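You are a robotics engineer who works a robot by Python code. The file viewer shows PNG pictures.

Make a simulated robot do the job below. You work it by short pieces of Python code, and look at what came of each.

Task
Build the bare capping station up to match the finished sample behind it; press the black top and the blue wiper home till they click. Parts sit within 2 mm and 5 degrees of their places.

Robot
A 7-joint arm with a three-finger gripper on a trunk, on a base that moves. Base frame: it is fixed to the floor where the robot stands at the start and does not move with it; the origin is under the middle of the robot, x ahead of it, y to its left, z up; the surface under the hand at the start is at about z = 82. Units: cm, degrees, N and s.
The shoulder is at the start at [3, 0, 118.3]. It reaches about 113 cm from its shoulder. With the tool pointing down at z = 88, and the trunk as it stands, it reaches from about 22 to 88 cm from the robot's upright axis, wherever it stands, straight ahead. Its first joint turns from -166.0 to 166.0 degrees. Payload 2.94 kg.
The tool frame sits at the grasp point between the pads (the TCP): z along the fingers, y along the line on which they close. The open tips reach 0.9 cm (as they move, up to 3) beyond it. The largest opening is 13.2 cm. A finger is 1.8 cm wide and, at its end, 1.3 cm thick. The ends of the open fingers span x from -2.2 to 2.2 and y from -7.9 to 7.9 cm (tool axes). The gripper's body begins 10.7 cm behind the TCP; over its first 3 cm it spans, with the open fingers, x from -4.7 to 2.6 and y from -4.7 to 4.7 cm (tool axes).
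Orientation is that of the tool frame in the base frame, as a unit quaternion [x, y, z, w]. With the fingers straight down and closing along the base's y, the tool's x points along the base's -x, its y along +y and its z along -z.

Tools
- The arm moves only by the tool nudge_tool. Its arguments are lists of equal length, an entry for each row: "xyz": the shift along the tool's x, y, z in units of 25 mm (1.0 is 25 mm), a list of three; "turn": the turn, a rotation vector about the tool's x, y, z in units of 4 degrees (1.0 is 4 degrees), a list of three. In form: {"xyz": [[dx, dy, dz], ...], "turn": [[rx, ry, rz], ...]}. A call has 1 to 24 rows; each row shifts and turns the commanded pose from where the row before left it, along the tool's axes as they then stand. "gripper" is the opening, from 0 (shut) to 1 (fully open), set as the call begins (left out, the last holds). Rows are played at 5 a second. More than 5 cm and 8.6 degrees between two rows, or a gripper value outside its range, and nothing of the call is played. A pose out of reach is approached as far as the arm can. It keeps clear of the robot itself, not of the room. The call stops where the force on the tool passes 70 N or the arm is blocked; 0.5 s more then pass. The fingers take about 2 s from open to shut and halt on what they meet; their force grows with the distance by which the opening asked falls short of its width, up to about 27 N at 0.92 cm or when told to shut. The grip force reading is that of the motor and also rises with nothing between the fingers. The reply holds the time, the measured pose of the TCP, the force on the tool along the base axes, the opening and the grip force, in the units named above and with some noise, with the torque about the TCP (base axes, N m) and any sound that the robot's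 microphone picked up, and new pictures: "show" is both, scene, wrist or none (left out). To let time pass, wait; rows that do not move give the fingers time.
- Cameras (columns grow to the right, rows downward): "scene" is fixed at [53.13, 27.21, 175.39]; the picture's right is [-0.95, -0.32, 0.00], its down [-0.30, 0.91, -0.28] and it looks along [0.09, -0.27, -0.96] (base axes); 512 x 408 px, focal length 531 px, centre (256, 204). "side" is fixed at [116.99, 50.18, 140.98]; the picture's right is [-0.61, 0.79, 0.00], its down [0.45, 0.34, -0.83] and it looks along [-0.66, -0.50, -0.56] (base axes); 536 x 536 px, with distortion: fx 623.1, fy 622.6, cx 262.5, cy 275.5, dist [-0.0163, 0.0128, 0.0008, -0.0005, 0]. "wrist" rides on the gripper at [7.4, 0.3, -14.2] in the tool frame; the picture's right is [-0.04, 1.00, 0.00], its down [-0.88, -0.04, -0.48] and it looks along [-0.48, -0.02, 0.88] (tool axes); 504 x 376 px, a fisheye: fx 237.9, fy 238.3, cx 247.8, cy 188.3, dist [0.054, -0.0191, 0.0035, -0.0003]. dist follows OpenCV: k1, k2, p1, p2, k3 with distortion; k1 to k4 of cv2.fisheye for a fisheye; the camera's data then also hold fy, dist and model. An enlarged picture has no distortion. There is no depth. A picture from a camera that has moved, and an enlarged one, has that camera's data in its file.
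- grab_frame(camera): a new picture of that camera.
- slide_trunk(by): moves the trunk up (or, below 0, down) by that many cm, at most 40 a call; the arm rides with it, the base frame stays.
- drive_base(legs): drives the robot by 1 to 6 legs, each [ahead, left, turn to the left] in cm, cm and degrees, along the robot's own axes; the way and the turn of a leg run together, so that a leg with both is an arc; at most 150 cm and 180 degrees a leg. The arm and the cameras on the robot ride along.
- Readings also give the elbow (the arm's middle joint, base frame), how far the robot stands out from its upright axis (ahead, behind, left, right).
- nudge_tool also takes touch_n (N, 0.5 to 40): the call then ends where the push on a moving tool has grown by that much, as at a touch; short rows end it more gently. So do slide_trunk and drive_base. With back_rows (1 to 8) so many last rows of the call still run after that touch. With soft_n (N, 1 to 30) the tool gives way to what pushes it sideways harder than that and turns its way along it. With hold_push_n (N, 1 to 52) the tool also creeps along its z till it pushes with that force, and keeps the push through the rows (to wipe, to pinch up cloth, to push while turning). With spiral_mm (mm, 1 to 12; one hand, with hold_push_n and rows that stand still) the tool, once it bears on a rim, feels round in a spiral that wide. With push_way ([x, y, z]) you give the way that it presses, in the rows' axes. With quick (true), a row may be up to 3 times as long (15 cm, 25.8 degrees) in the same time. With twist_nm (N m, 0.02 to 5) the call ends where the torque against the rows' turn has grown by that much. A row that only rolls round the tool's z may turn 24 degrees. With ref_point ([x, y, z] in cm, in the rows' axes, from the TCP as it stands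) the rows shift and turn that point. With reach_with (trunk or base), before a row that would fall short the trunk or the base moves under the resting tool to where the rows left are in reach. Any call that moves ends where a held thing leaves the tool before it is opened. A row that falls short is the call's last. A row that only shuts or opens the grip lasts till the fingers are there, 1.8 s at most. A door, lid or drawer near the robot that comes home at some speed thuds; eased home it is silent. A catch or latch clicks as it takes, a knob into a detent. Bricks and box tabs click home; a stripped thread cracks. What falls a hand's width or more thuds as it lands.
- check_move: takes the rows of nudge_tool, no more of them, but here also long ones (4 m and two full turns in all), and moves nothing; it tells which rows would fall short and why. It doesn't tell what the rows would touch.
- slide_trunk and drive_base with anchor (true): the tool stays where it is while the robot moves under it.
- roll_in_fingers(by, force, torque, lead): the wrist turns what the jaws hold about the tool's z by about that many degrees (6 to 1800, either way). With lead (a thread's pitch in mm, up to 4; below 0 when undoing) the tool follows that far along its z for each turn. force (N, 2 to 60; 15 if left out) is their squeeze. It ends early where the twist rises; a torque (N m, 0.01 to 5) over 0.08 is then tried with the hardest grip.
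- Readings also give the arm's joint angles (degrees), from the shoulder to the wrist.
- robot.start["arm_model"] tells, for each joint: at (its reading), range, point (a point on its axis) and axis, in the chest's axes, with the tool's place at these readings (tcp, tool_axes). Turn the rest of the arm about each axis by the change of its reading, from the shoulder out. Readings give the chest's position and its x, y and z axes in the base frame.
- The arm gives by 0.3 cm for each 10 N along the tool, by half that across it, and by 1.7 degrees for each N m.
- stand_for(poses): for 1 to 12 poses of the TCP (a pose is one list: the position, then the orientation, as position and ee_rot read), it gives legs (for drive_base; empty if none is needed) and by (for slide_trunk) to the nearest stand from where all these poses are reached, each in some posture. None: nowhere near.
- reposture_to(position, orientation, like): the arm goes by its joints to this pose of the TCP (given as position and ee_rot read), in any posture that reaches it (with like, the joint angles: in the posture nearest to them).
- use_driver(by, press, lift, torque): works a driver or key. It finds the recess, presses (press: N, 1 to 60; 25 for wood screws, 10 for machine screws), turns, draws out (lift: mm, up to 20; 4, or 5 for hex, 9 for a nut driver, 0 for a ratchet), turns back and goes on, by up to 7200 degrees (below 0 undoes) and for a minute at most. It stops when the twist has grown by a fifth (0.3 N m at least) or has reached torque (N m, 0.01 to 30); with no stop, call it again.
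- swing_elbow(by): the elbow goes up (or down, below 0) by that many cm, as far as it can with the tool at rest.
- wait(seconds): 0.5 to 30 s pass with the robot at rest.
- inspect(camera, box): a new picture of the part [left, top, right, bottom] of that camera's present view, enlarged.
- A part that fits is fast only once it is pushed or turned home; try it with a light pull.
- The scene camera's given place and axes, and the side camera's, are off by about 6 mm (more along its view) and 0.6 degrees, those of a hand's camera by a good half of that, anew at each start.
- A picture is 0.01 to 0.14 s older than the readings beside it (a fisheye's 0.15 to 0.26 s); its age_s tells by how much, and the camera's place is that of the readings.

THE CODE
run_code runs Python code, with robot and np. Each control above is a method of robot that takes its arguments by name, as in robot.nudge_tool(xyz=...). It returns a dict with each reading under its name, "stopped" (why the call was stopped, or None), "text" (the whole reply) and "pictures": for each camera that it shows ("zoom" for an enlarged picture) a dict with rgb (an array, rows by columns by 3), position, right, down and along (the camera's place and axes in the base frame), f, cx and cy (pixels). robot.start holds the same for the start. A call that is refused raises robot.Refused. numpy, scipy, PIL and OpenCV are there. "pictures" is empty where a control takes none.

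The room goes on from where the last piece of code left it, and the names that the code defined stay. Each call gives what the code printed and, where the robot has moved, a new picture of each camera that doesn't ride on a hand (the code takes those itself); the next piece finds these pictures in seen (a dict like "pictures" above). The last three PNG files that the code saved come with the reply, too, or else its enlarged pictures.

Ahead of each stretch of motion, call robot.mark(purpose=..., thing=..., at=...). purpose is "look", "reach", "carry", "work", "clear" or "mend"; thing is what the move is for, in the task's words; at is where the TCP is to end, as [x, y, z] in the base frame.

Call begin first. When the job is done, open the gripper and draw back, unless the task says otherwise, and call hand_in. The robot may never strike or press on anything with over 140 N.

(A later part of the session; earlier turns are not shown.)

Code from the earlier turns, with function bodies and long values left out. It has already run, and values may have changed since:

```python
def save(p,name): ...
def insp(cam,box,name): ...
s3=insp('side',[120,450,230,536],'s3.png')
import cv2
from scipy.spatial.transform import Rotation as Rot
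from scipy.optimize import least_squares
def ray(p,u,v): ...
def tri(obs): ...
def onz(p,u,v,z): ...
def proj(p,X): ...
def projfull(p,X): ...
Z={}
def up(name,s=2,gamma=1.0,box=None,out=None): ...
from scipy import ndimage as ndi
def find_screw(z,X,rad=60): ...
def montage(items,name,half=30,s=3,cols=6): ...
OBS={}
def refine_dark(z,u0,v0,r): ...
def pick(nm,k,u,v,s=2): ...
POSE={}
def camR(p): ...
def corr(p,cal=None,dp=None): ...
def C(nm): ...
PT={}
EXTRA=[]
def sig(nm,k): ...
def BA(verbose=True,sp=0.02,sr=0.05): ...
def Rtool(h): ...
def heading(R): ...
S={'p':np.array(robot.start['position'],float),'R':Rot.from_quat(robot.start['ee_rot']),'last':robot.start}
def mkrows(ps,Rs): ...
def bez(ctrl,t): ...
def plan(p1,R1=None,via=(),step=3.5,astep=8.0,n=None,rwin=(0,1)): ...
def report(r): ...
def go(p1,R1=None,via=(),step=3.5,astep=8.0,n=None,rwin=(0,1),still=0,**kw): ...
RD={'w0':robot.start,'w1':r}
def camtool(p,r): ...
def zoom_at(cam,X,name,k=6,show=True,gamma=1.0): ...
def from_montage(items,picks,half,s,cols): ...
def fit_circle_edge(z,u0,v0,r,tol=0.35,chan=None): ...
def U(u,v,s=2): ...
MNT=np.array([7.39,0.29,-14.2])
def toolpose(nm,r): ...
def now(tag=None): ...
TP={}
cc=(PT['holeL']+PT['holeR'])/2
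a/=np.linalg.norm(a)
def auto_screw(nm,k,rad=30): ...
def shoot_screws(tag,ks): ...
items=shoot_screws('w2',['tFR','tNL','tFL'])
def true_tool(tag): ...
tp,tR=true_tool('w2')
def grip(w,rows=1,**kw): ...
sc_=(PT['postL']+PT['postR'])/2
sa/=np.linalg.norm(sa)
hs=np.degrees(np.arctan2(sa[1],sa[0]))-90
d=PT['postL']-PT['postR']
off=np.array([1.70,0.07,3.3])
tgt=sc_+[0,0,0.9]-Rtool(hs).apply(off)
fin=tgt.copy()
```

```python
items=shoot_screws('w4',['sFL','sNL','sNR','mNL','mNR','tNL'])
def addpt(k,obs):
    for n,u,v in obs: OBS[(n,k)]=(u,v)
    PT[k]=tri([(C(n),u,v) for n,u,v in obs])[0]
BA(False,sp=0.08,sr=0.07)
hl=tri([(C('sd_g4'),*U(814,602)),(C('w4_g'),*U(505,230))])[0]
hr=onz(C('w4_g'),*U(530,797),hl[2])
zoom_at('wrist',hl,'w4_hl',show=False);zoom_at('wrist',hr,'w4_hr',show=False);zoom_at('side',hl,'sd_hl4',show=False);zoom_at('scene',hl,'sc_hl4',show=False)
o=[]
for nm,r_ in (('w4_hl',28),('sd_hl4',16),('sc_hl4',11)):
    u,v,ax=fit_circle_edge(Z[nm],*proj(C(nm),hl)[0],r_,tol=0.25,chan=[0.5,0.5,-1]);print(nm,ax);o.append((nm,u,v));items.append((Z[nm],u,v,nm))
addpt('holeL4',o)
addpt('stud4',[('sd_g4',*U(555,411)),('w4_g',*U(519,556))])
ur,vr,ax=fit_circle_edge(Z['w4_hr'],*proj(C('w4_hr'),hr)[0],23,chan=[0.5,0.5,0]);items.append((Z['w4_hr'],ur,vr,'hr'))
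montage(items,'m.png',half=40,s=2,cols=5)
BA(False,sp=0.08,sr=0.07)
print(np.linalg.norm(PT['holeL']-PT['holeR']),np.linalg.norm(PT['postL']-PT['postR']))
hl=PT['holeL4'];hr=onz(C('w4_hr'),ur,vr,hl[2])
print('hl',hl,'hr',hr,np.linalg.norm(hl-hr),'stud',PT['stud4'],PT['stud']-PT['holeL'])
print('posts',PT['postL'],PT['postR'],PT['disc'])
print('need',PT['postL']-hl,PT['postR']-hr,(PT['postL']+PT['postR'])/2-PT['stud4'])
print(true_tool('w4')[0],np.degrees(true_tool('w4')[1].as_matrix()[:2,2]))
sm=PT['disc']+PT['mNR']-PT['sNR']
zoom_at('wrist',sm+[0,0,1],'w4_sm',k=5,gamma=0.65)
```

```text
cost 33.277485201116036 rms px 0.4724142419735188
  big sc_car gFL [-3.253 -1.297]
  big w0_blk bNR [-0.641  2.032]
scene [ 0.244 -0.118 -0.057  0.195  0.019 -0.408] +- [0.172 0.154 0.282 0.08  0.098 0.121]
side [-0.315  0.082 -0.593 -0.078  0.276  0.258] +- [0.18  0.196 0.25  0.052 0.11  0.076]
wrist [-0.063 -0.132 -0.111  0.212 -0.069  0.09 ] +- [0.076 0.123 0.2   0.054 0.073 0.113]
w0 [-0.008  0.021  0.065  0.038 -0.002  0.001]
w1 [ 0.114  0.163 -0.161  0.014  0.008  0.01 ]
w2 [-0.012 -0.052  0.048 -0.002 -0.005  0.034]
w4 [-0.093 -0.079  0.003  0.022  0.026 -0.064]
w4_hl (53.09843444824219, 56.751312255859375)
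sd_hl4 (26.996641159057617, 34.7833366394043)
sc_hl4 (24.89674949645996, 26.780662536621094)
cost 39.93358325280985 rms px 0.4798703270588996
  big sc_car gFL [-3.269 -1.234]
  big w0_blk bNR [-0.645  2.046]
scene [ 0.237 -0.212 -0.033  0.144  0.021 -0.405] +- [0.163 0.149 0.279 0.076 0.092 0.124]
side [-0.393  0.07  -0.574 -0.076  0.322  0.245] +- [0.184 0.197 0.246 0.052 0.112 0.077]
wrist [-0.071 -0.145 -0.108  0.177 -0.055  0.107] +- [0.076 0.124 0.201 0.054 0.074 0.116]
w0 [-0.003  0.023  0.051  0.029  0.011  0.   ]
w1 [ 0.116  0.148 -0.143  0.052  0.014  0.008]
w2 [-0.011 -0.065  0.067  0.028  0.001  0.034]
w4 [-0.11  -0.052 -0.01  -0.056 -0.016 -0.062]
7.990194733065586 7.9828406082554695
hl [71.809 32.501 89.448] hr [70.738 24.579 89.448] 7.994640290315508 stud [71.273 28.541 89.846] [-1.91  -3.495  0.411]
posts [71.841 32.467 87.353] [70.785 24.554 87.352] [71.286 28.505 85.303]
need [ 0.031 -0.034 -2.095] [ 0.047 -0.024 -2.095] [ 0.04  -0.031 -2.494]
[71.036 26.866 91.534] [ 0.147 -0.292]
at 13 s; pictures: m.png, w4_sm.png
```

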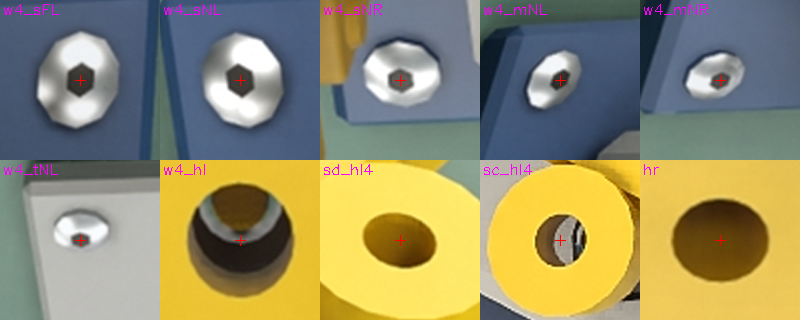

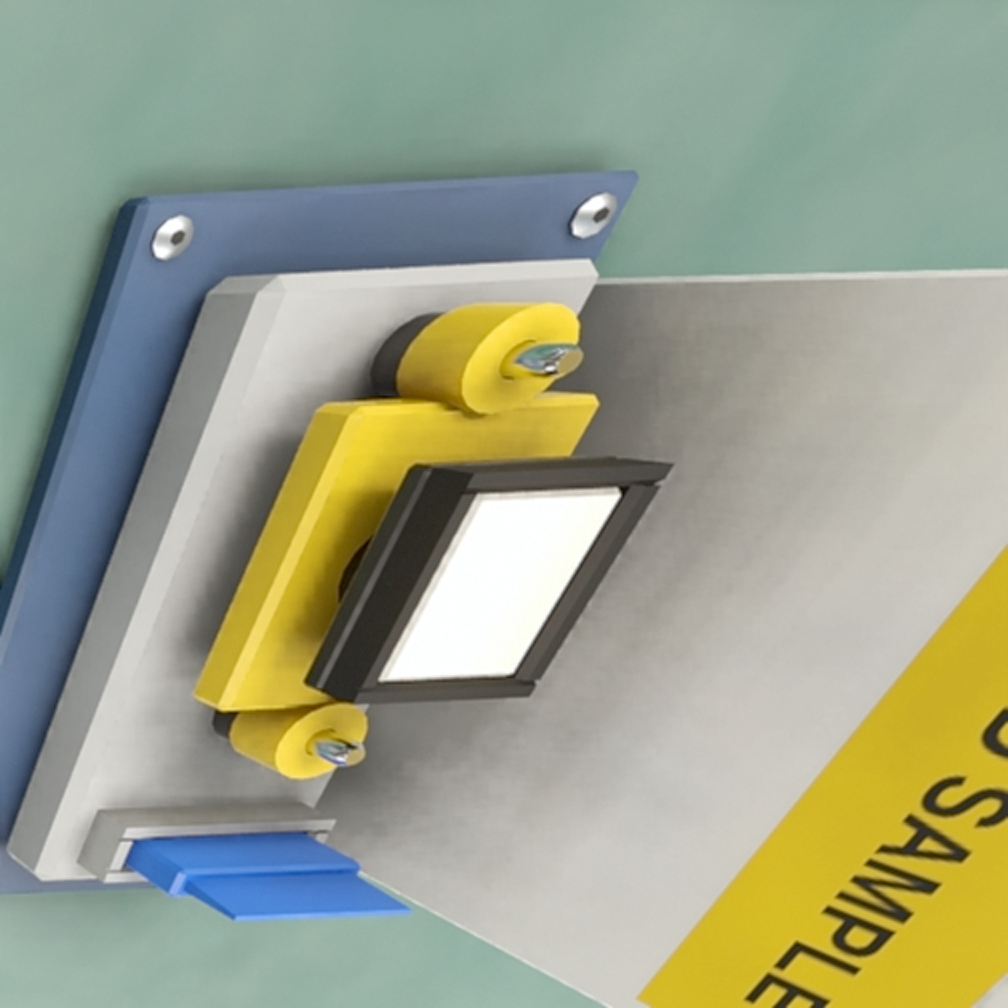

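```python
s3['cam']='side';Z['sd_sm']=s3
SM={'postL':[('w4_sm',568,362,2),('sc_smC',132,638,2)],'postR':[('w4_sm',354,754,2),('sc_smC',451,124,2),('sd_sm',279,413,1)],
'rimFL':[('w4_sm',674,463,2),('sc_smC',64,456,2)],'rimNL':[('w4_sm',470,473,2),('sc_smC',283,571,2)],
'rimNR':[('w4_sm',354,701,2),('sc_smC',466,277,2),('sd_sm',401,384,1)],'rimFR':[('w4_sm',529,697,2),('sc_smC',247,165,2),('sd_sm',261,502,1)],
'padFL':[('w4_sm',619,490,2),('sc_smC',119,440,2)],'padNL':[('w4_sm',483,496,2),('sc_smC',272,522,2)],
'padNR':[('w4_sm',391,679,2),('sc_smC',415,294,2),('sd_sm',400,421,1)],'padFR':[('w4_sm',510,676,2),('sc_smC',263,214,2),('sd_sm',301,504,1)],
'wF':[('w4_sm',411,912,2),('sc_smR',264,280,2),('sd_sm',84,332,1)],'wN':[('w4_sm',236,918,2),('sc_smR',506,399,2),('sd_sm',242,216,1)],
'ringR':[('w4_sm',321,741,2),('sc_smC',472,136,2),('sd_sm',282,438,1)]}
def local(X,o):
    sa=PT['sFL']-PT['sFR']+PT['sNL']-PT['sNR'];sa[2]=0;sa/=np.linalg.norm(sa)
    d=X-o;return np.array([d@np.array([sa[1],-sa[0],0]),d@sa,d[2]])
SMX={k:tri([(C(n),*U(u,v,s)) for n,u,v,s in o]) for k,o in SM.items()}
o=(SMX['postL'][0]+SMX['postR'][0])/2
for k,(X,e) in SMX.items(): print(k,local(X,o),e)
print('station slot',[local(PT[k],(PT['postL']+PT['postR'])/2) for k in ('slFR','slFL','slNR','slNL')])
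def localize(tag,ks):
    now(tag);items=shoot_screws(tag,ks)
    ob=[(nm,k,uv) for (nm,k),uv in OBS.items() if nm.startswith(tag+'_')]
    def res(x): return np.r_[np.concatenate([(proj(corr(Z[nm],None,x),PT[k])[0]-uv)/0.5 for nm,k,uv in ob]),x/np.array([.1]*3+[.07]*3)]
    s=least_squares(res,np.zeros(6),loss='soft_l1',f_scale=2);POSE[tag]=s.x
    print(tag,'pose corr',s.x,'res px',s.fun[:-6]*.5,'true',true_tool(tag)[0],'true-cmd',true_tool(tag)[0]-S['p'])
    return items
def intool(tag,X):
    p,R=true_tool(tag);return R.inv().apply(X-p)
def inbase(tag,x):
    p,R=true_tool(tag);return p+R.apply(x)
HL,HR=intool('w4',hl),intool('w4',hr)
r=go(S['p']+[0.04,-0.03,-0.72],n=2,still=1)
items=localize('w5',['sFL','sNL','sNR','mNL','mNR'])
print('need',PT['postL']-inbase('w5',HL),PT['postR']-inbase('w5',HR))
zoom_at('wrist',inbase('w5',HL),'w5_h',k=10,gamma=0.7)
zoom_at('side',PT['postL'],'sd_h5',k=9)
```

```text
postL [-0.015  3.997  0.009] [0.006 0.006]
postR [ 0.015 -3.997 -0.009] [0.05  0.027 0.026]
rimFL [1.799 2.271 0.916] [0.029 0.029]
rimNL [-1.721  2.257  0.82 ] [0.017 0.017]
rimNR [-1.755 -2.258  0.908] [0.057 0.047 0.015]
rimFR [ 1.798 -2.262  0.928] [0.021 0.015 0.028]
padFL [1.347 1.775 0.724] [0.041 0.041]
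padNL [-1.168  1.788  0.741] [0.041 0.041]
padNR [-1.232 -1.745  0.868] [0.046 0.048 0.049]
padFR [ 1.255 -1.778  0.833] [0.051 0.014 0.063]
wF [ 1.996 -7.597  1.074] [0.014 0.019 0.012]
wN [-1.972 -7.612  1.023] [0.028 0.041 0.03 ]
ringR [ 0.025 -3.996 -0.788] [0.021 0.021 0.003]
station slot [array([ 2.604, -8.417, -1.828]), array([ 2.6  , -6.775, -1.828]), array([-2.649, -8.411, -1.828]), array([-2.659, -6.757, -1.828])]
clock: 13.9 | position: [70.89, 26.96, 90.57] | ee_rot: [0.752, 0.66, 0.001, 0.001] | ft_force: [0.0, -0.7, -0.5] | moment: [-0.03, 0.02, 0.03] | finger_gap: 4.8 | gripper_force: 21.5 | joint angles: [-21.7, 43.9, 20.1, 64.6, -0.2, 50.9, 119.3] | joints allow a turn about the tool's z of: [50.0, -290.0] | trunk travel left (down, up): [-24.7, 29.3]
  cmd [70.952 26.694 90.913] err [-0.062  0.266 -0.343] heading -7.46 rot err [-0.01  -0.162 -0.025]
tool by camera pose [71.021 26.978 90.61 ] heading -7.4 tilt [ 0.038 -0.245] minus cmd [ 0.069  0.284 -0.303] minus reading [0.131 0.018 0.04 ]
w5 pose corr [ 0.037 -0.099  0.327 -0.005 -0.017 -0.077] res px [ 0.028 -0.144  0.008  0.014  0.045  0.082  0.254  0.096 -0.312  0.108] true [71.052 26.88  90.938] true-cmd [0.1   0.186 0.025]
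need [ 0.02  -0.049 -1.501] [ 0.034 -0.039 -1.498]
at 14 s; pictures: scene, side, w5_h.png, sd_h5.png
```

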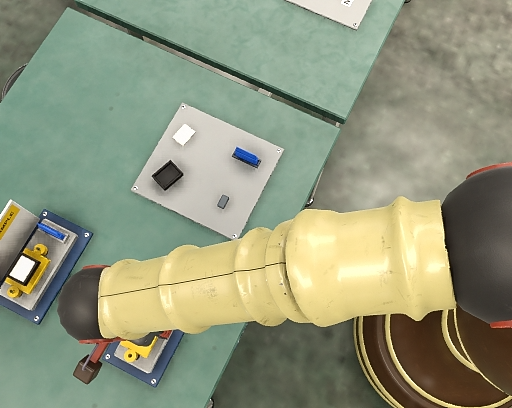

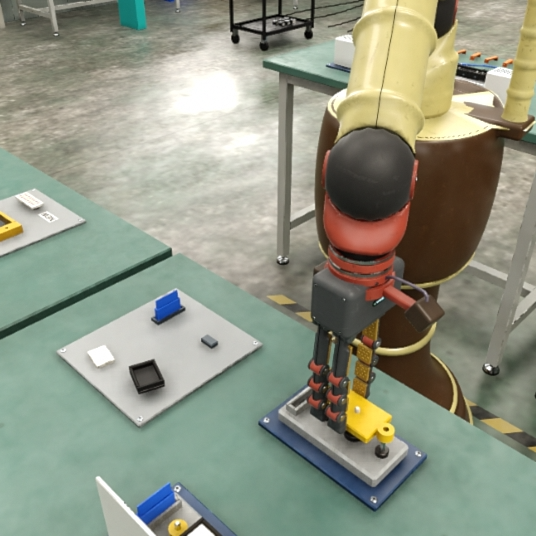

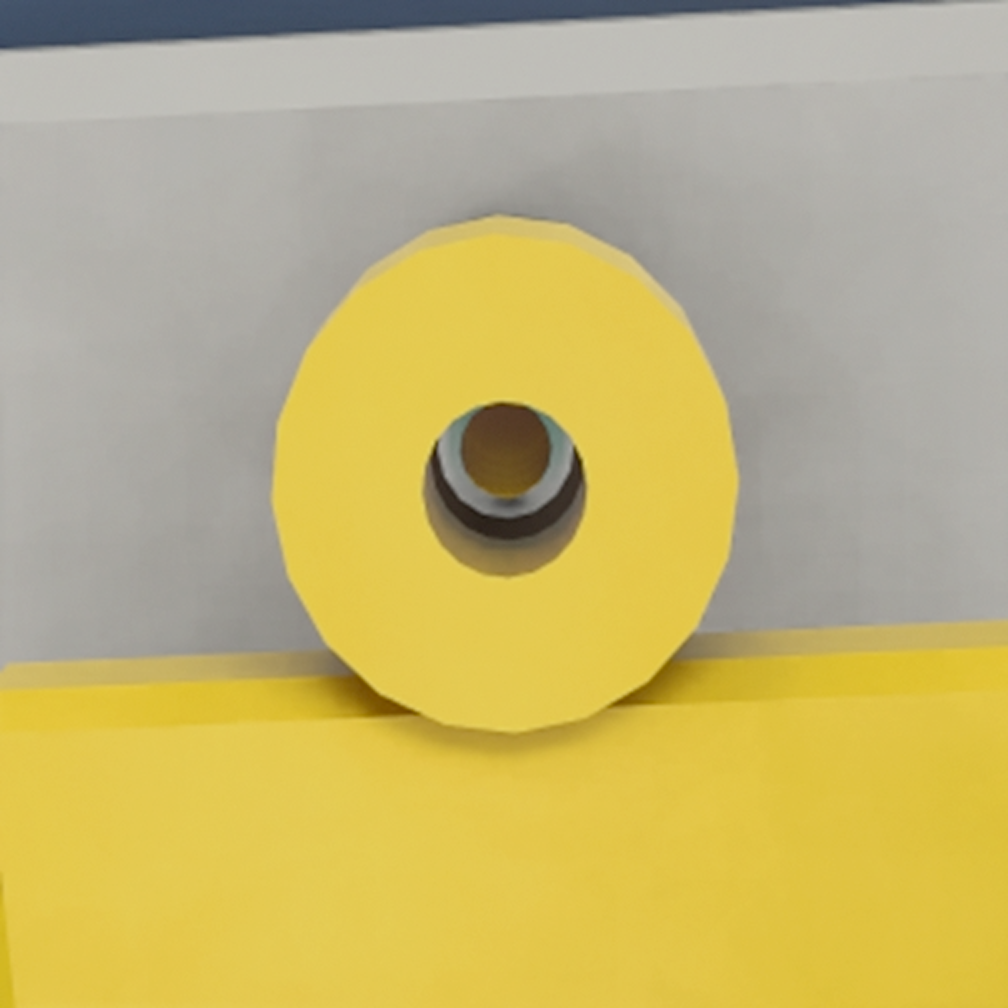

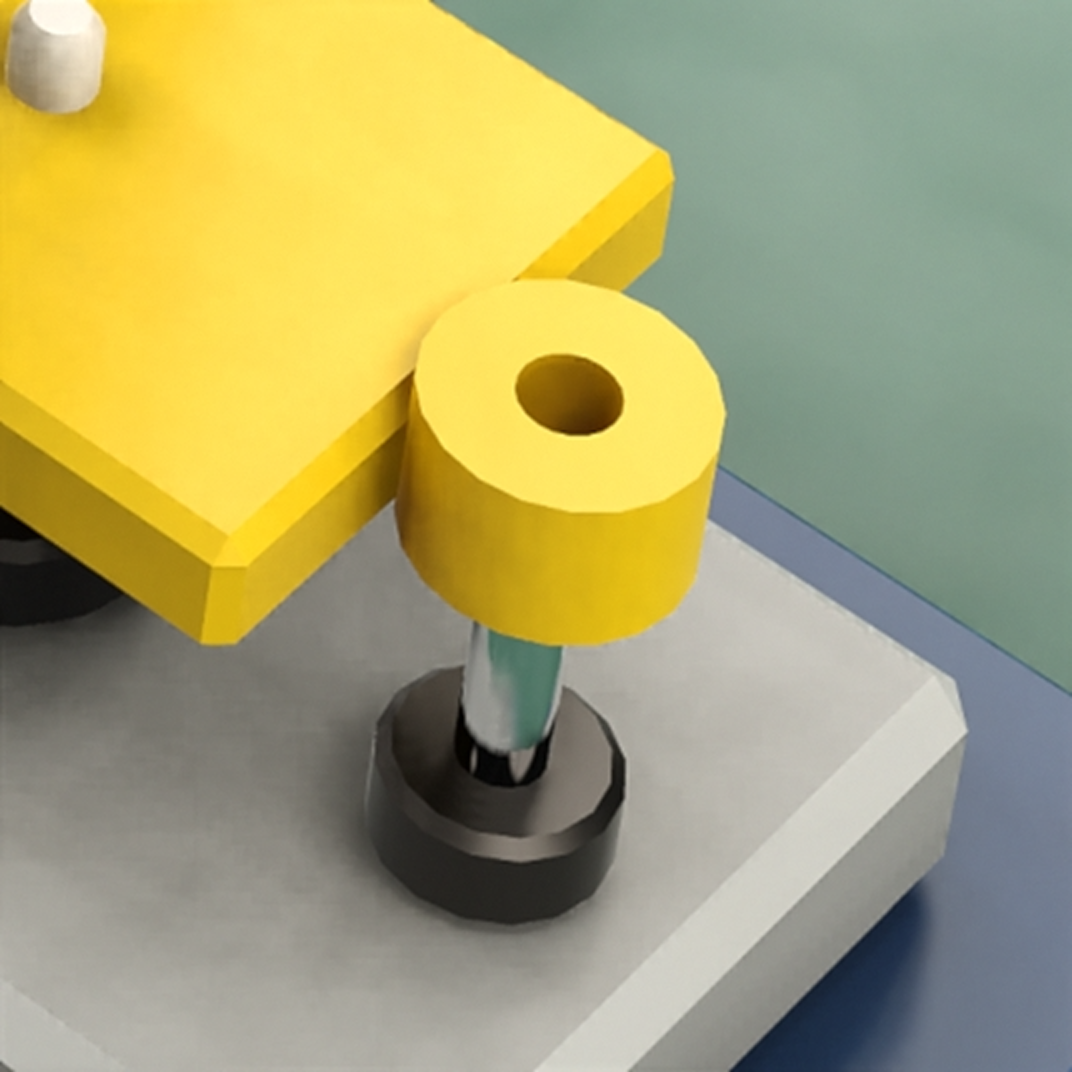

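```python
r=go(S['p']+[0.02,-0.03,-2.45],step=0.35,touch_n=7,still=2)
items=localize('w6',['sFL','sNL','sNR','mNL','mNR'])
print('post - ring top',PT['postL']-inbase('w6',HL),PT['postR']-inbase('w6',HR))
zoom_at('wrist',PT['disc']+[0,0.8,1],'w6_h',k=3.5,gamma=0.8)
zoom_at('side',PT['disc']+[0,1.5,1],'sd_h6',k=6)
```

```text
clock: 16.5 | position: [71.07, 26.91, 88.55] | ee_rot: [0.752, 0.66, 0.001, 0.001] | ft_force: [0.3, -0.8, 3.9] | mean force: [-0.32, -1.11, 3.27] | moment: [-0.02, 0.07, 0.04] | finger_gap: 4.8 | gripper_force: 21.2 | joint angles: [-21.6, 45.5, 20.6, 63.9, -0.1, 49.5, 119.2] | joints allow a turn about the tool's z of: [50.0, -290.0] | trunk travel left (down, up): [-24.7, 29.3]
  cmd [70.972 26.664 88.463] err [0.098 0.246 0.087] heading -7.46 rot err [-0.01  -0.162 -0.025]
tool by camera pose [71.158 26.915 88.644] heading -7.35 tilt [ 0.128 -0.132] minus cmd [0.186 0.251 0.181] minus reading [0.088 0.005 0.094]
w6 pose corr [-0.11  -0.051  0.014  0.003  0.011 -0.105] res px [ 0.163  0.079  0.03   0.032 -0.242 -0.077  0.036 -0.029 -0.055  0.003] true [71.032 26.868 88.658] true-cmd [0.06  0.204 0.195]
post - ring top [ 0.04  -0.042  0.766] [ 0.051 -0.031  0.787]
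at 17 s; pictures: scene, side, w6_h.png, sd_h6.png
```

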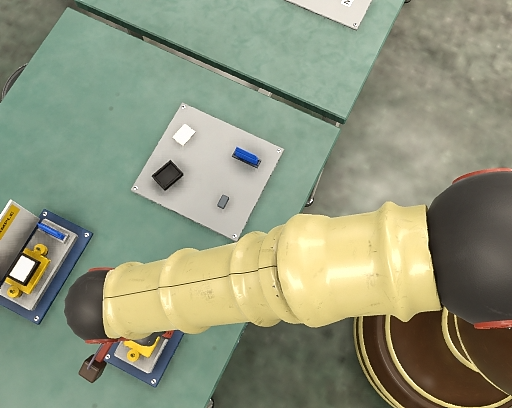

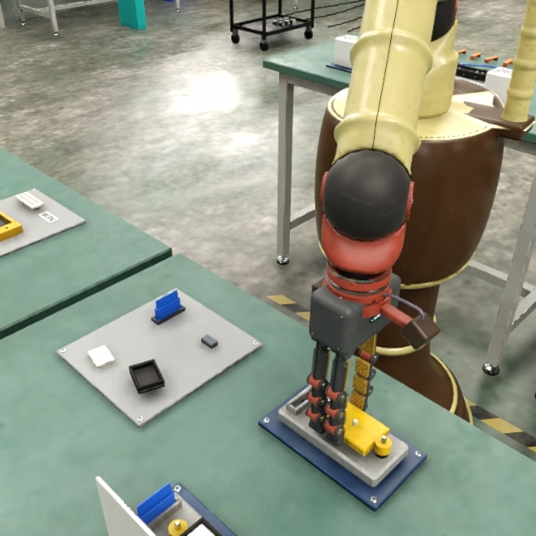

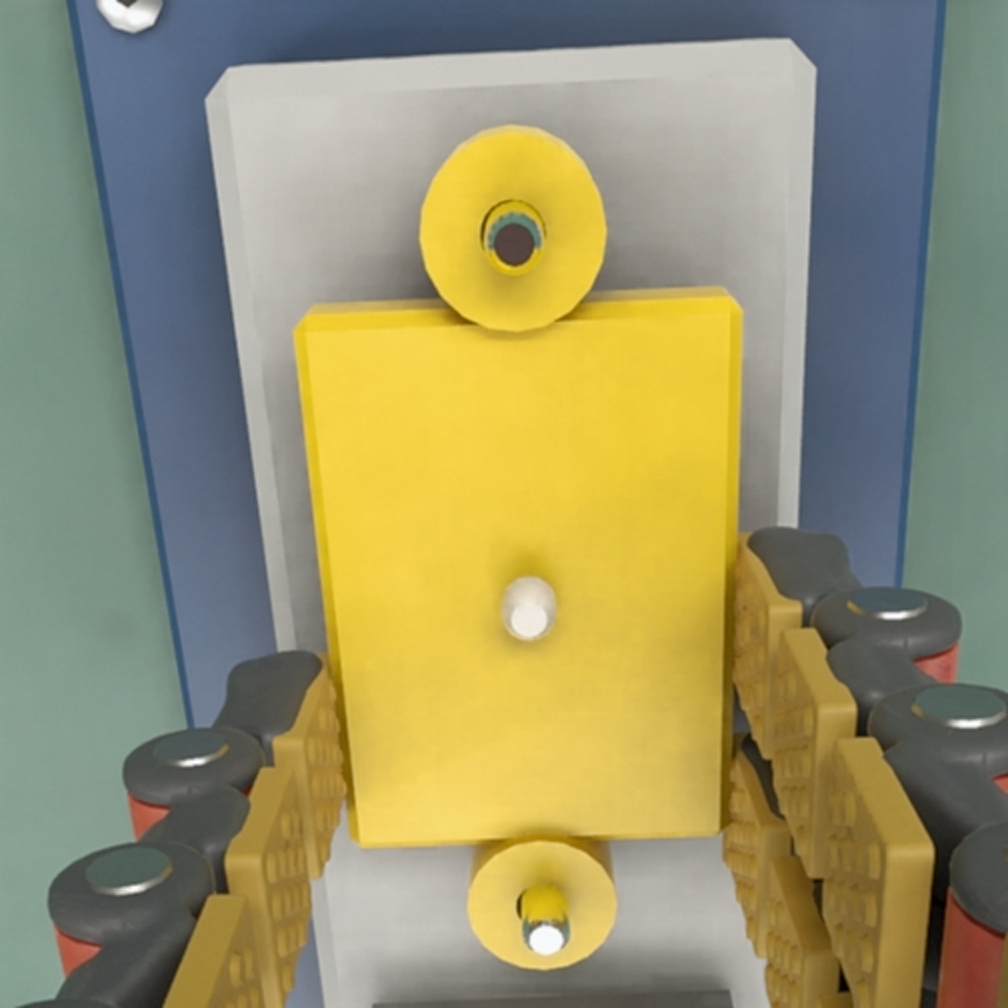

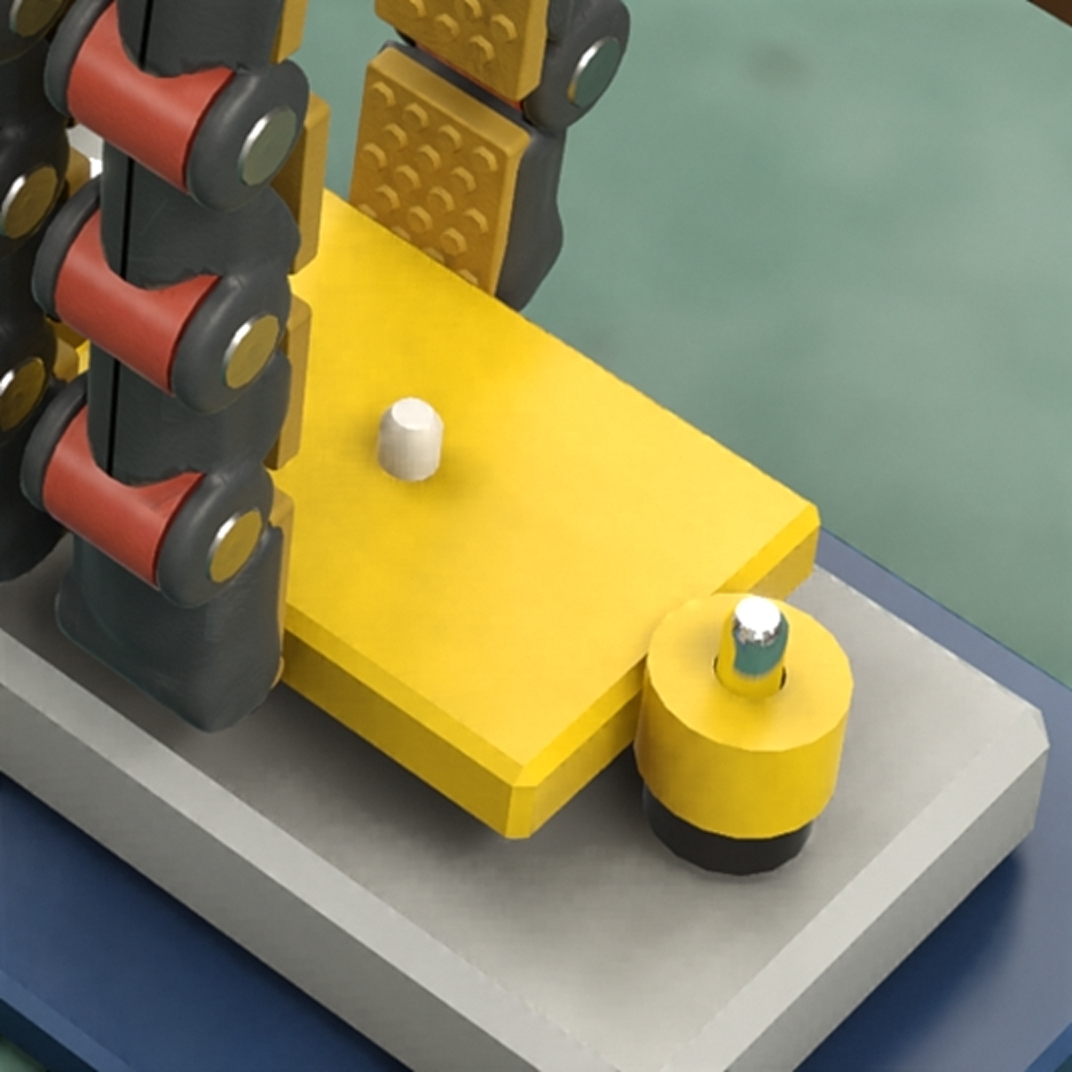

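```python
OBS[('w6_h','postL')]=U(514,244);OBS[('w6_h','postR')]=U(545,940);OBS[('sd_h6','postL')]=U(759,614)
addpt('studS',[('w6_h',*U(528,619)),('sd_h6',*U(412,413))])
for k in [('sc_car','gFL'),('w0_blk','bNR')]: OBS.pop(k,None)
EXTRA[:]=[lambda pt,cal,po:(np.linalg.norm(pt['holeL']-pt['holeR'])-8)/0.015]
BA(False,sp=0.11,sr=0.07)
for k in ('postL','postR','studS','bFL','bFR','bNL','bNR'): print(k,PT[k])
ZT=tri([(C('sc_car'),*U(553,151)),(C('sd_car'),*U(183,342))])[0][2];print('tray',ZT)
bc=np.mean([PT[k] for k in ('bFL','bFR','bNL','bNR')],0)
d=PT['bFL']-PT['bFR']+PT['bNL']-PT['bNR'];e=PT['bFL']-PT['bNL']+PT['bFR']-PT['bNR']
hb=(np.degrees(np.arctan2(d[1],d[0]))-90+np.degrees(np.arctan2(e[1],e[0])))/2
print(bc,hb,np.linalg.norm(d)/2,np.linalg.norm(e)/2)
for t in ('w1','w2','w4','w5','w6'): print(t,true_tool(t)[0])
robot.mark(purpose='clear',thing='yellow carrier',at=(S['p']+[0,0,0.1]).tolist())
r=grip(5.7)
gb=np.r_[bc[:2],bc[2]+1.9]
robot.mark(purpose='reach',thing='black top',at=gb.tolist())
hov=gb+[0,0,3.0]
r=go(hov,Rtool(hb),via=[S['p']+[0,0,10],hov+[0,0,6]],step=3.2,rwin=(0.15,0.9),still=1)
items=localize('w7',['tFL','tNL','tFR']);up('wfull')
zoom_at('side',bc+[0,0,1],'sd_b7',k=5,gamma=0.7)
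zoom_at('wrist',bc,'w7_b',k=4,gamma=0.6)
```

```text
cost 36.45204711976989 rms px 0.372871995024655
scene [ 0.274 -0.163 -0.079  0.163 -0.005 -0.43 ] +- [0.161 0.149 0.248 0.075 0.089 0.12 ]
side [-0.343  0.12  -0.655 -0.071  0.293  0.228] +- [0.173 0.194 0.197 0.051 0.109 0.075]
wrist [-0.076 -0.134 -0.123  0.186 -0.058  0.106] +- [0.087 0.122 0.204 0.049 0.069 0.111]
w0 [-0.007  0.031  0.046  0.023  0.015  0.021]
w1 [ 0.145  0.166 -0.195  0.032  0.023  0.031]
w2 [ 0.013 -0.053  0.012  0.025  0.     0.058]
w4 [-0.107 -0.007 -0.061 -0.06  -0.024 -0.024]
w5 [ 0.044 -0.058  0.277 -0.002 -0.017 -0.039]
w6 [-0.1   -0.017 -0.033  0.025  0.02  -0.065]
postL [71.828 32.522 87.289]
postR [70.779 24.59  87.289]
studS [71.261 28.553 86.875]
bFL [81.197  2.508 84.379]
bFR [79.065 -1.505 84.379]
bNL [78.055  4.164 84.379]
bNR [75.925  0.146 84.379]
tray 82.48165344434811
[78.561  1.328 84.379] -27.8568026492406 4.546206125806794 3.5494647659782688
w1 [69.177 -1.375 92.236]
w2 [69.071 -1.552 85.835]
w4 [71.046 26.909 91.483]
w5 [71.064 26.921 90.887]
w6 [71.045 26.906 88.608]
clock: 17.9 | position: [71.07, 26.92, 88.53] | ee_rot: [0.752, 0.66, 0.0, 0.001] | ft_force: [0.4, 0.3, 0.7] | mean force: [-0.09, -0.01, 0.18] | moment: [0.01, 0.0, -0.01] | finger_gap: 5.73 | gripper_force: 0.0 | joint angles: [-21.6, 45.5, 20.6, 63.9, -0.2, 49.6, 119.2] | joints allow a turn about the tool's z of: [50.0, -290.0] | trunk travel left (down, up): [-24.7, 29.3]
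  cmd [70.972 26.664 88.463] err [0.098 0.256 0.067] heading -7.46 rot err [-0.086 -0.076 -0.025]
clock: 20.8 | position: [78.5, 1.62, 88.95] | ee_rot: [0.857, 0.516, 0.002, 0.0] | ft_force: [-0.8, -0.1, 0.3] | moment: [0.0, -0.01, 0.03] | finger_gap: 5.73 | gripper_force: 0.0 | joint angles: [-1.0, 48.9, 18.6, 59.1, 0.1, 52.9, 118.8] | joints allow a turn about the tool's z of: [50.0, -290.0] | trunk travel left (down, up): [-24.7, 29.3]
  cmd [78.561  1.328 89.279] err [-0.061  0.292 -0.329] heading -27.9 rot err [ 0.118 -0.196 -0.039]
tool by camera pose [78.571  1.563 89.306] heading -27.74 tilt [ 0.068 -0.007] minus cmd [0.01  0.234 0.027] minus reading [ 0.071 -0.057  0.356]
miss tFR ((np.float64(240.95941689821373), np.float64(234.38016450649133)), np.float64(5.0873666752720865))
w7 pose corr [-0.006 -0.058  0.136 -0.009  0.026  0.08 ] res px [-0.014 -0.141  0.035  0.276] true [78.567  1.497 89.445] true-cmd [0.007 0.169 0.166]
at 21 s; pictures: scene, side, wfull.png, sd_b7.png, w7_b.png
```

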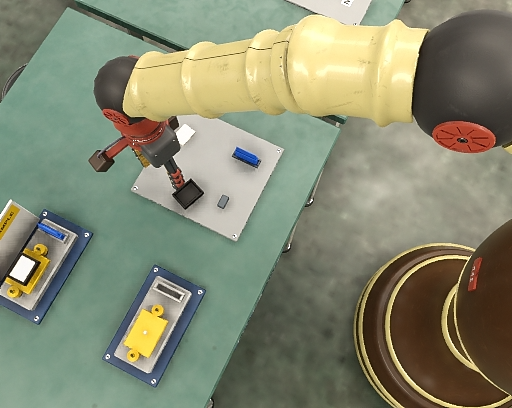

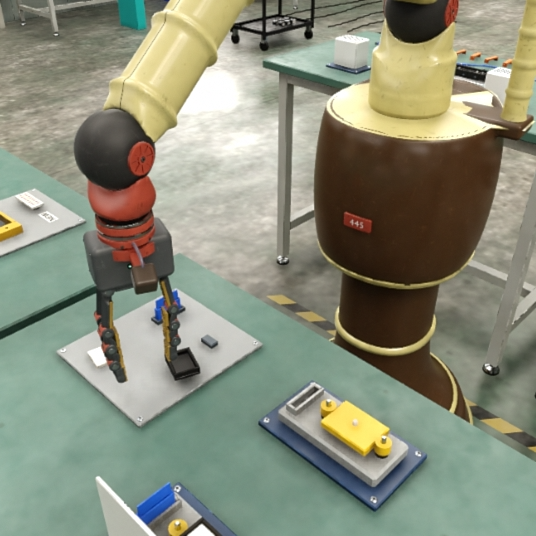

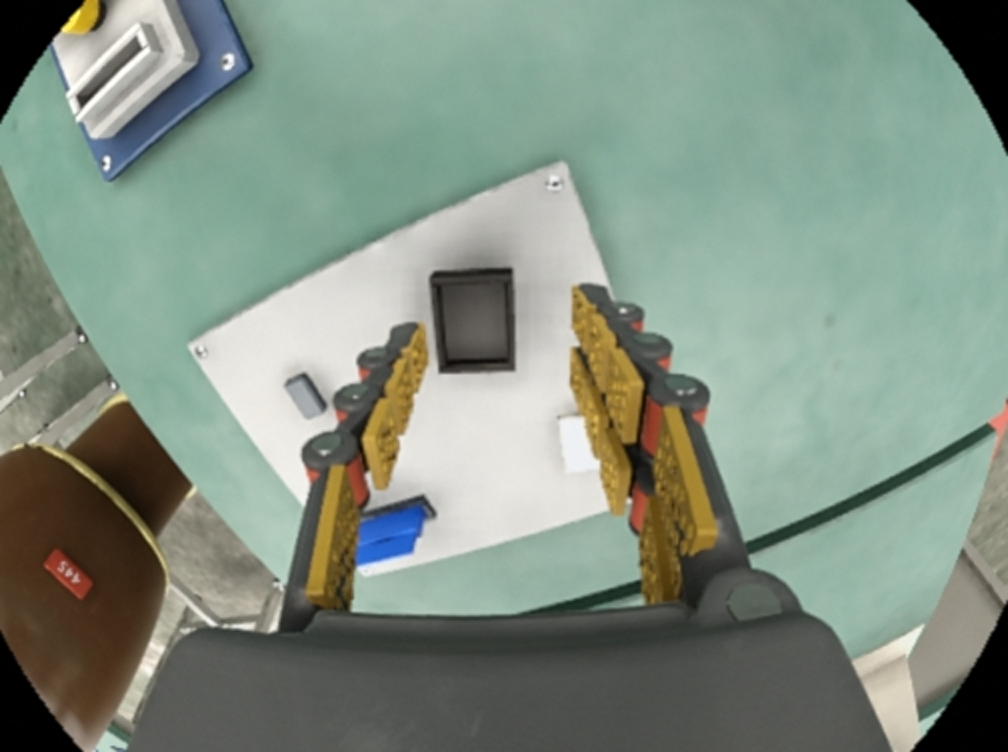

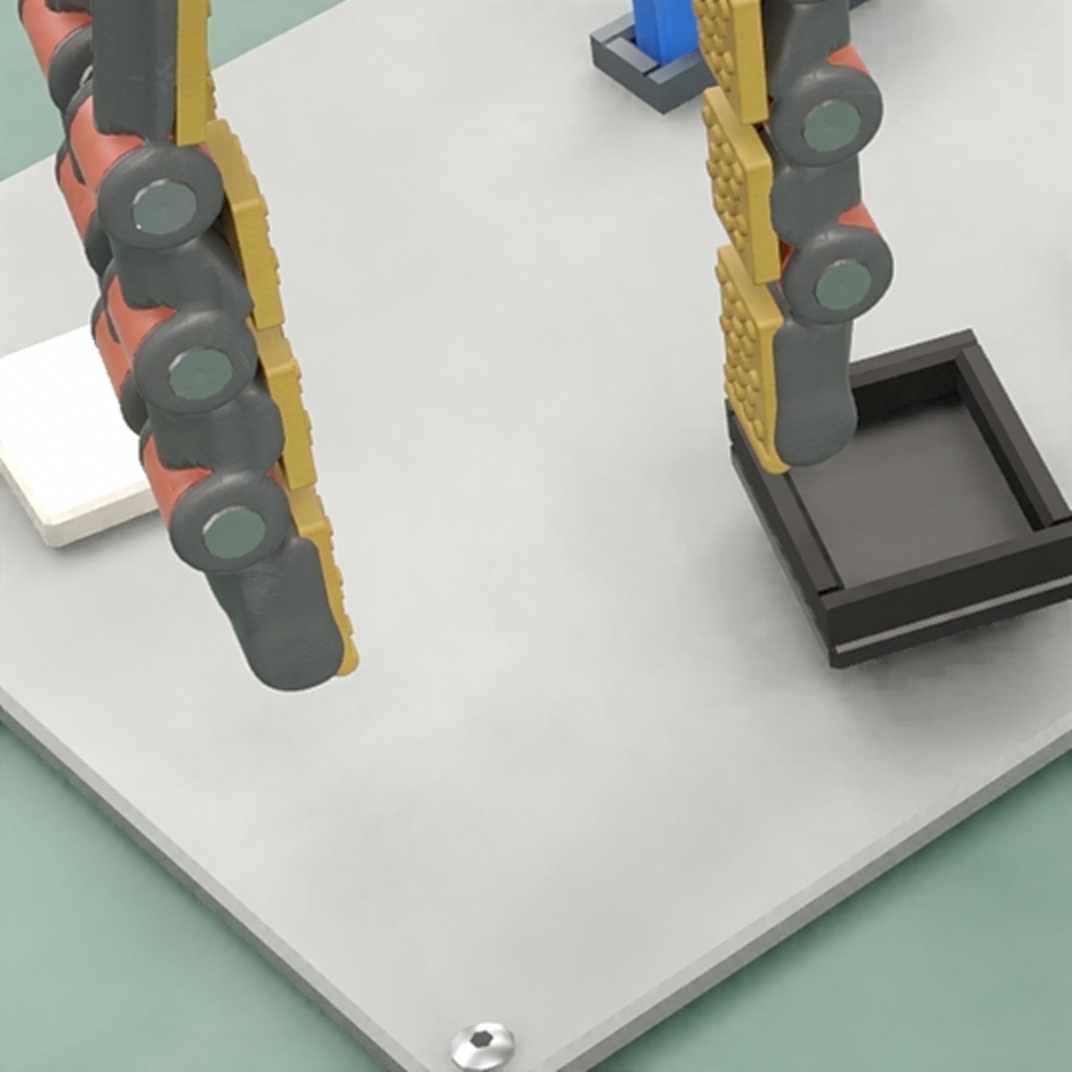

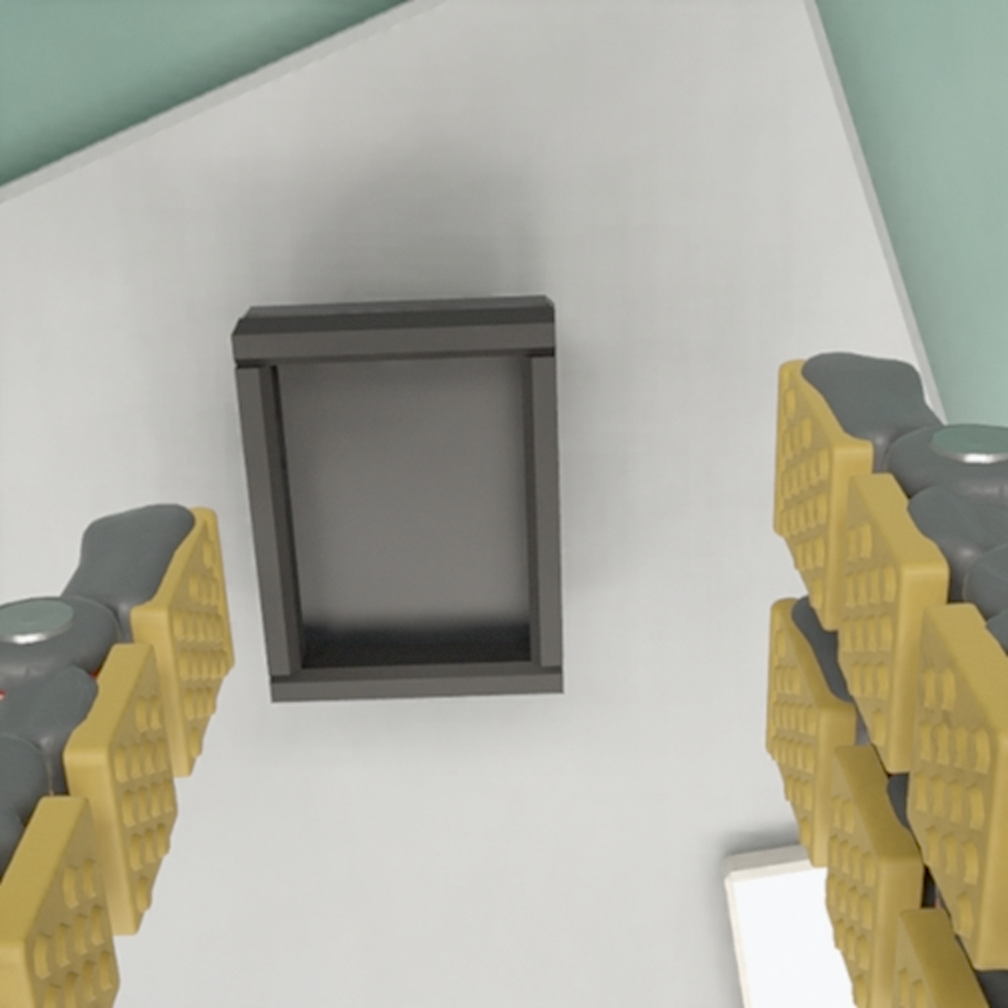

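```python
import time
for i in range(2):
    r=robot.grab_frame(camera='wrist');print(r['text'],r['pictures']['wrist']['age_s'])
    time.sleep(0.5)
Z['wfull']=r['pictures']['wrist'];up('wfull')
zoom_at('side',[75,2.5,84],'sd_b7b',k=5,gamma=0.7)
zoom_at('scene',[74,2.5,84],'sc_b7b',k=6,gamma=0.7)
```

```text
taken 0.253
taken 0.253
at 21 s; pictures: wfull.png, sd_b7b.png, sc_b7b.png
```

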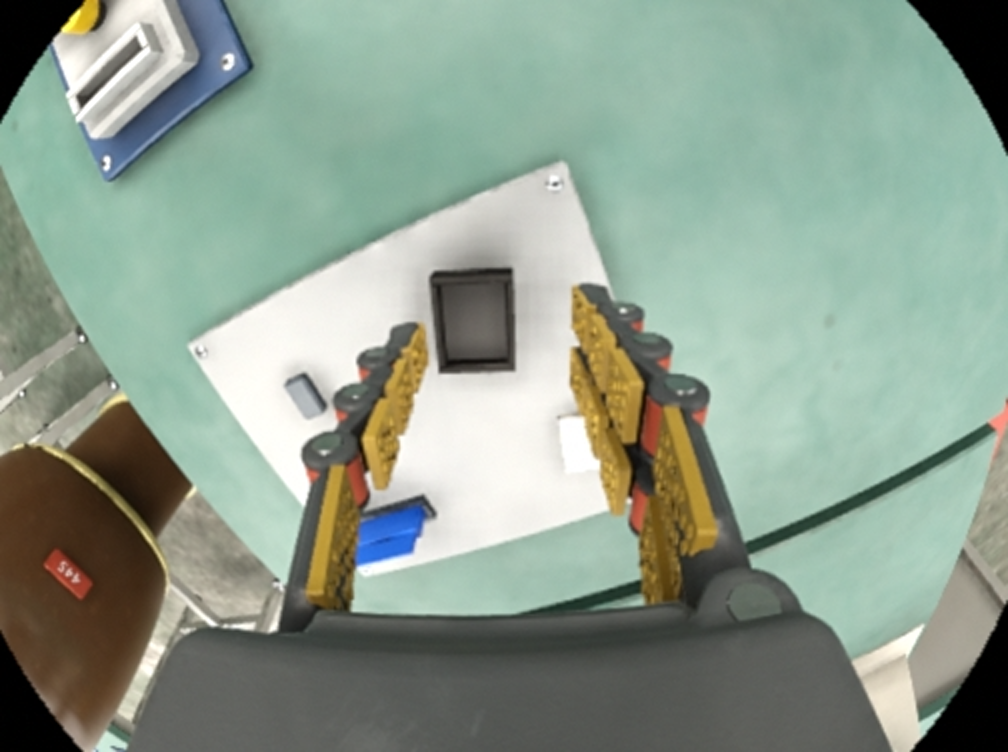

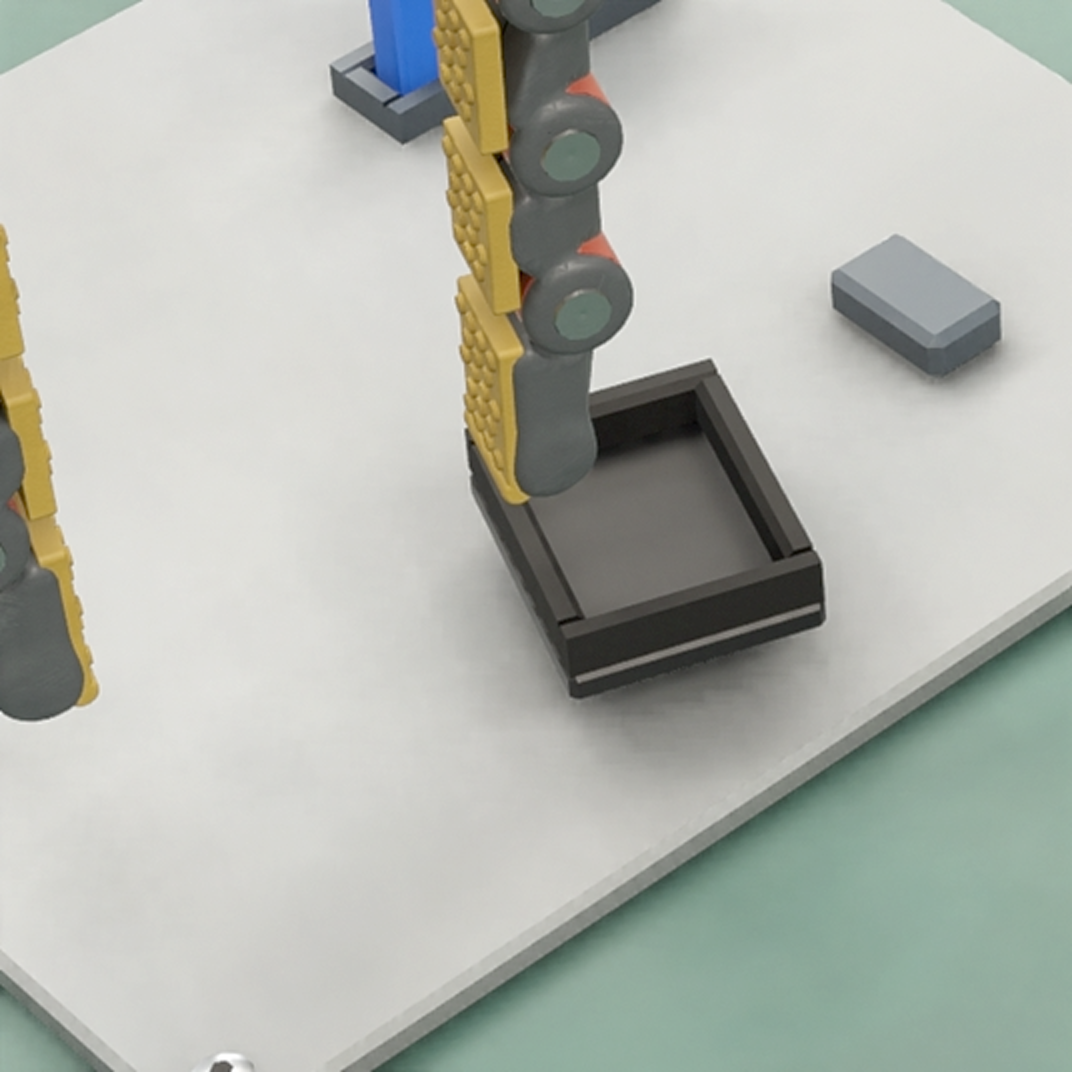

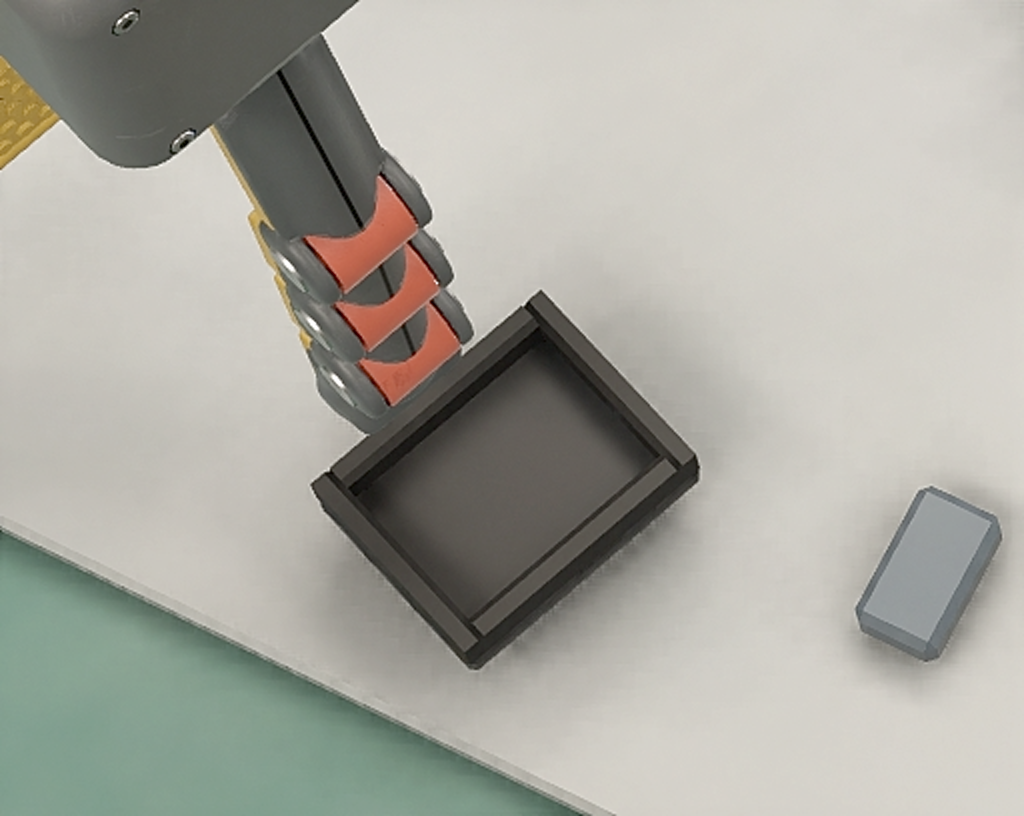

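```python
r=robot.wait(seconds=0.6);report(r)
items=localize('w8',['tFL','tNL','sFR','sNR'])
zoom_at('side',[73.5,3,84],'sd_b8',k=6,gamma=0.6)
zoom_at('scene',[74,2.5,84],'sc_b8',k=6,gamma=0.6)
zoom_at('wrist',[73.5,3.3,84],'w8_b',k=5,gamma=0.6)
```

```text
clock: 21.4 | position: [78.52, 1.61, 88.97] | ee_rot: [0.857, 0.516, 0.002, 0.001] | ft_force: [0.3, -0.3, 0.3] | mean force: [-0.1, -0.11, 0.09] | moment: [-0.03, 0.0, -0.01] | finger_gap: 5.73 | gripper_force: 0.1 | joint angles: [-1.1, 48.8, 18.6, 59.1, 0.0, 52.8, 118.8] | trunk travel left (down, up): [-24.7, 29.3]
  cmd [78.561  1.328 89.279] err [-0.041  0.282 -0.309] heading -27.9 rot err [ 0.02  -0.255 -0.039]
tool by camera pose [78.587  1.546 89.315] heading -27.74 tilt [ 0.135 -0.034] minus cmd [0.026 0.218 0.036] minus reading [ 0.067 -0.064  0.345]
w8 pose corr [ 0.062  0.023 -0.071 -0.333  0.274  0.092] res px [ -0.164  -1.035 -12.692   5.403   2.357  -0.005   1.863   0.111] true [78.591  1.481 89.299] true-cmd [0.031 0.153 0.02 ]
at 21 s; pictures: scene, side, sd_b8.png, sc_b8.png, w8_b.png
```

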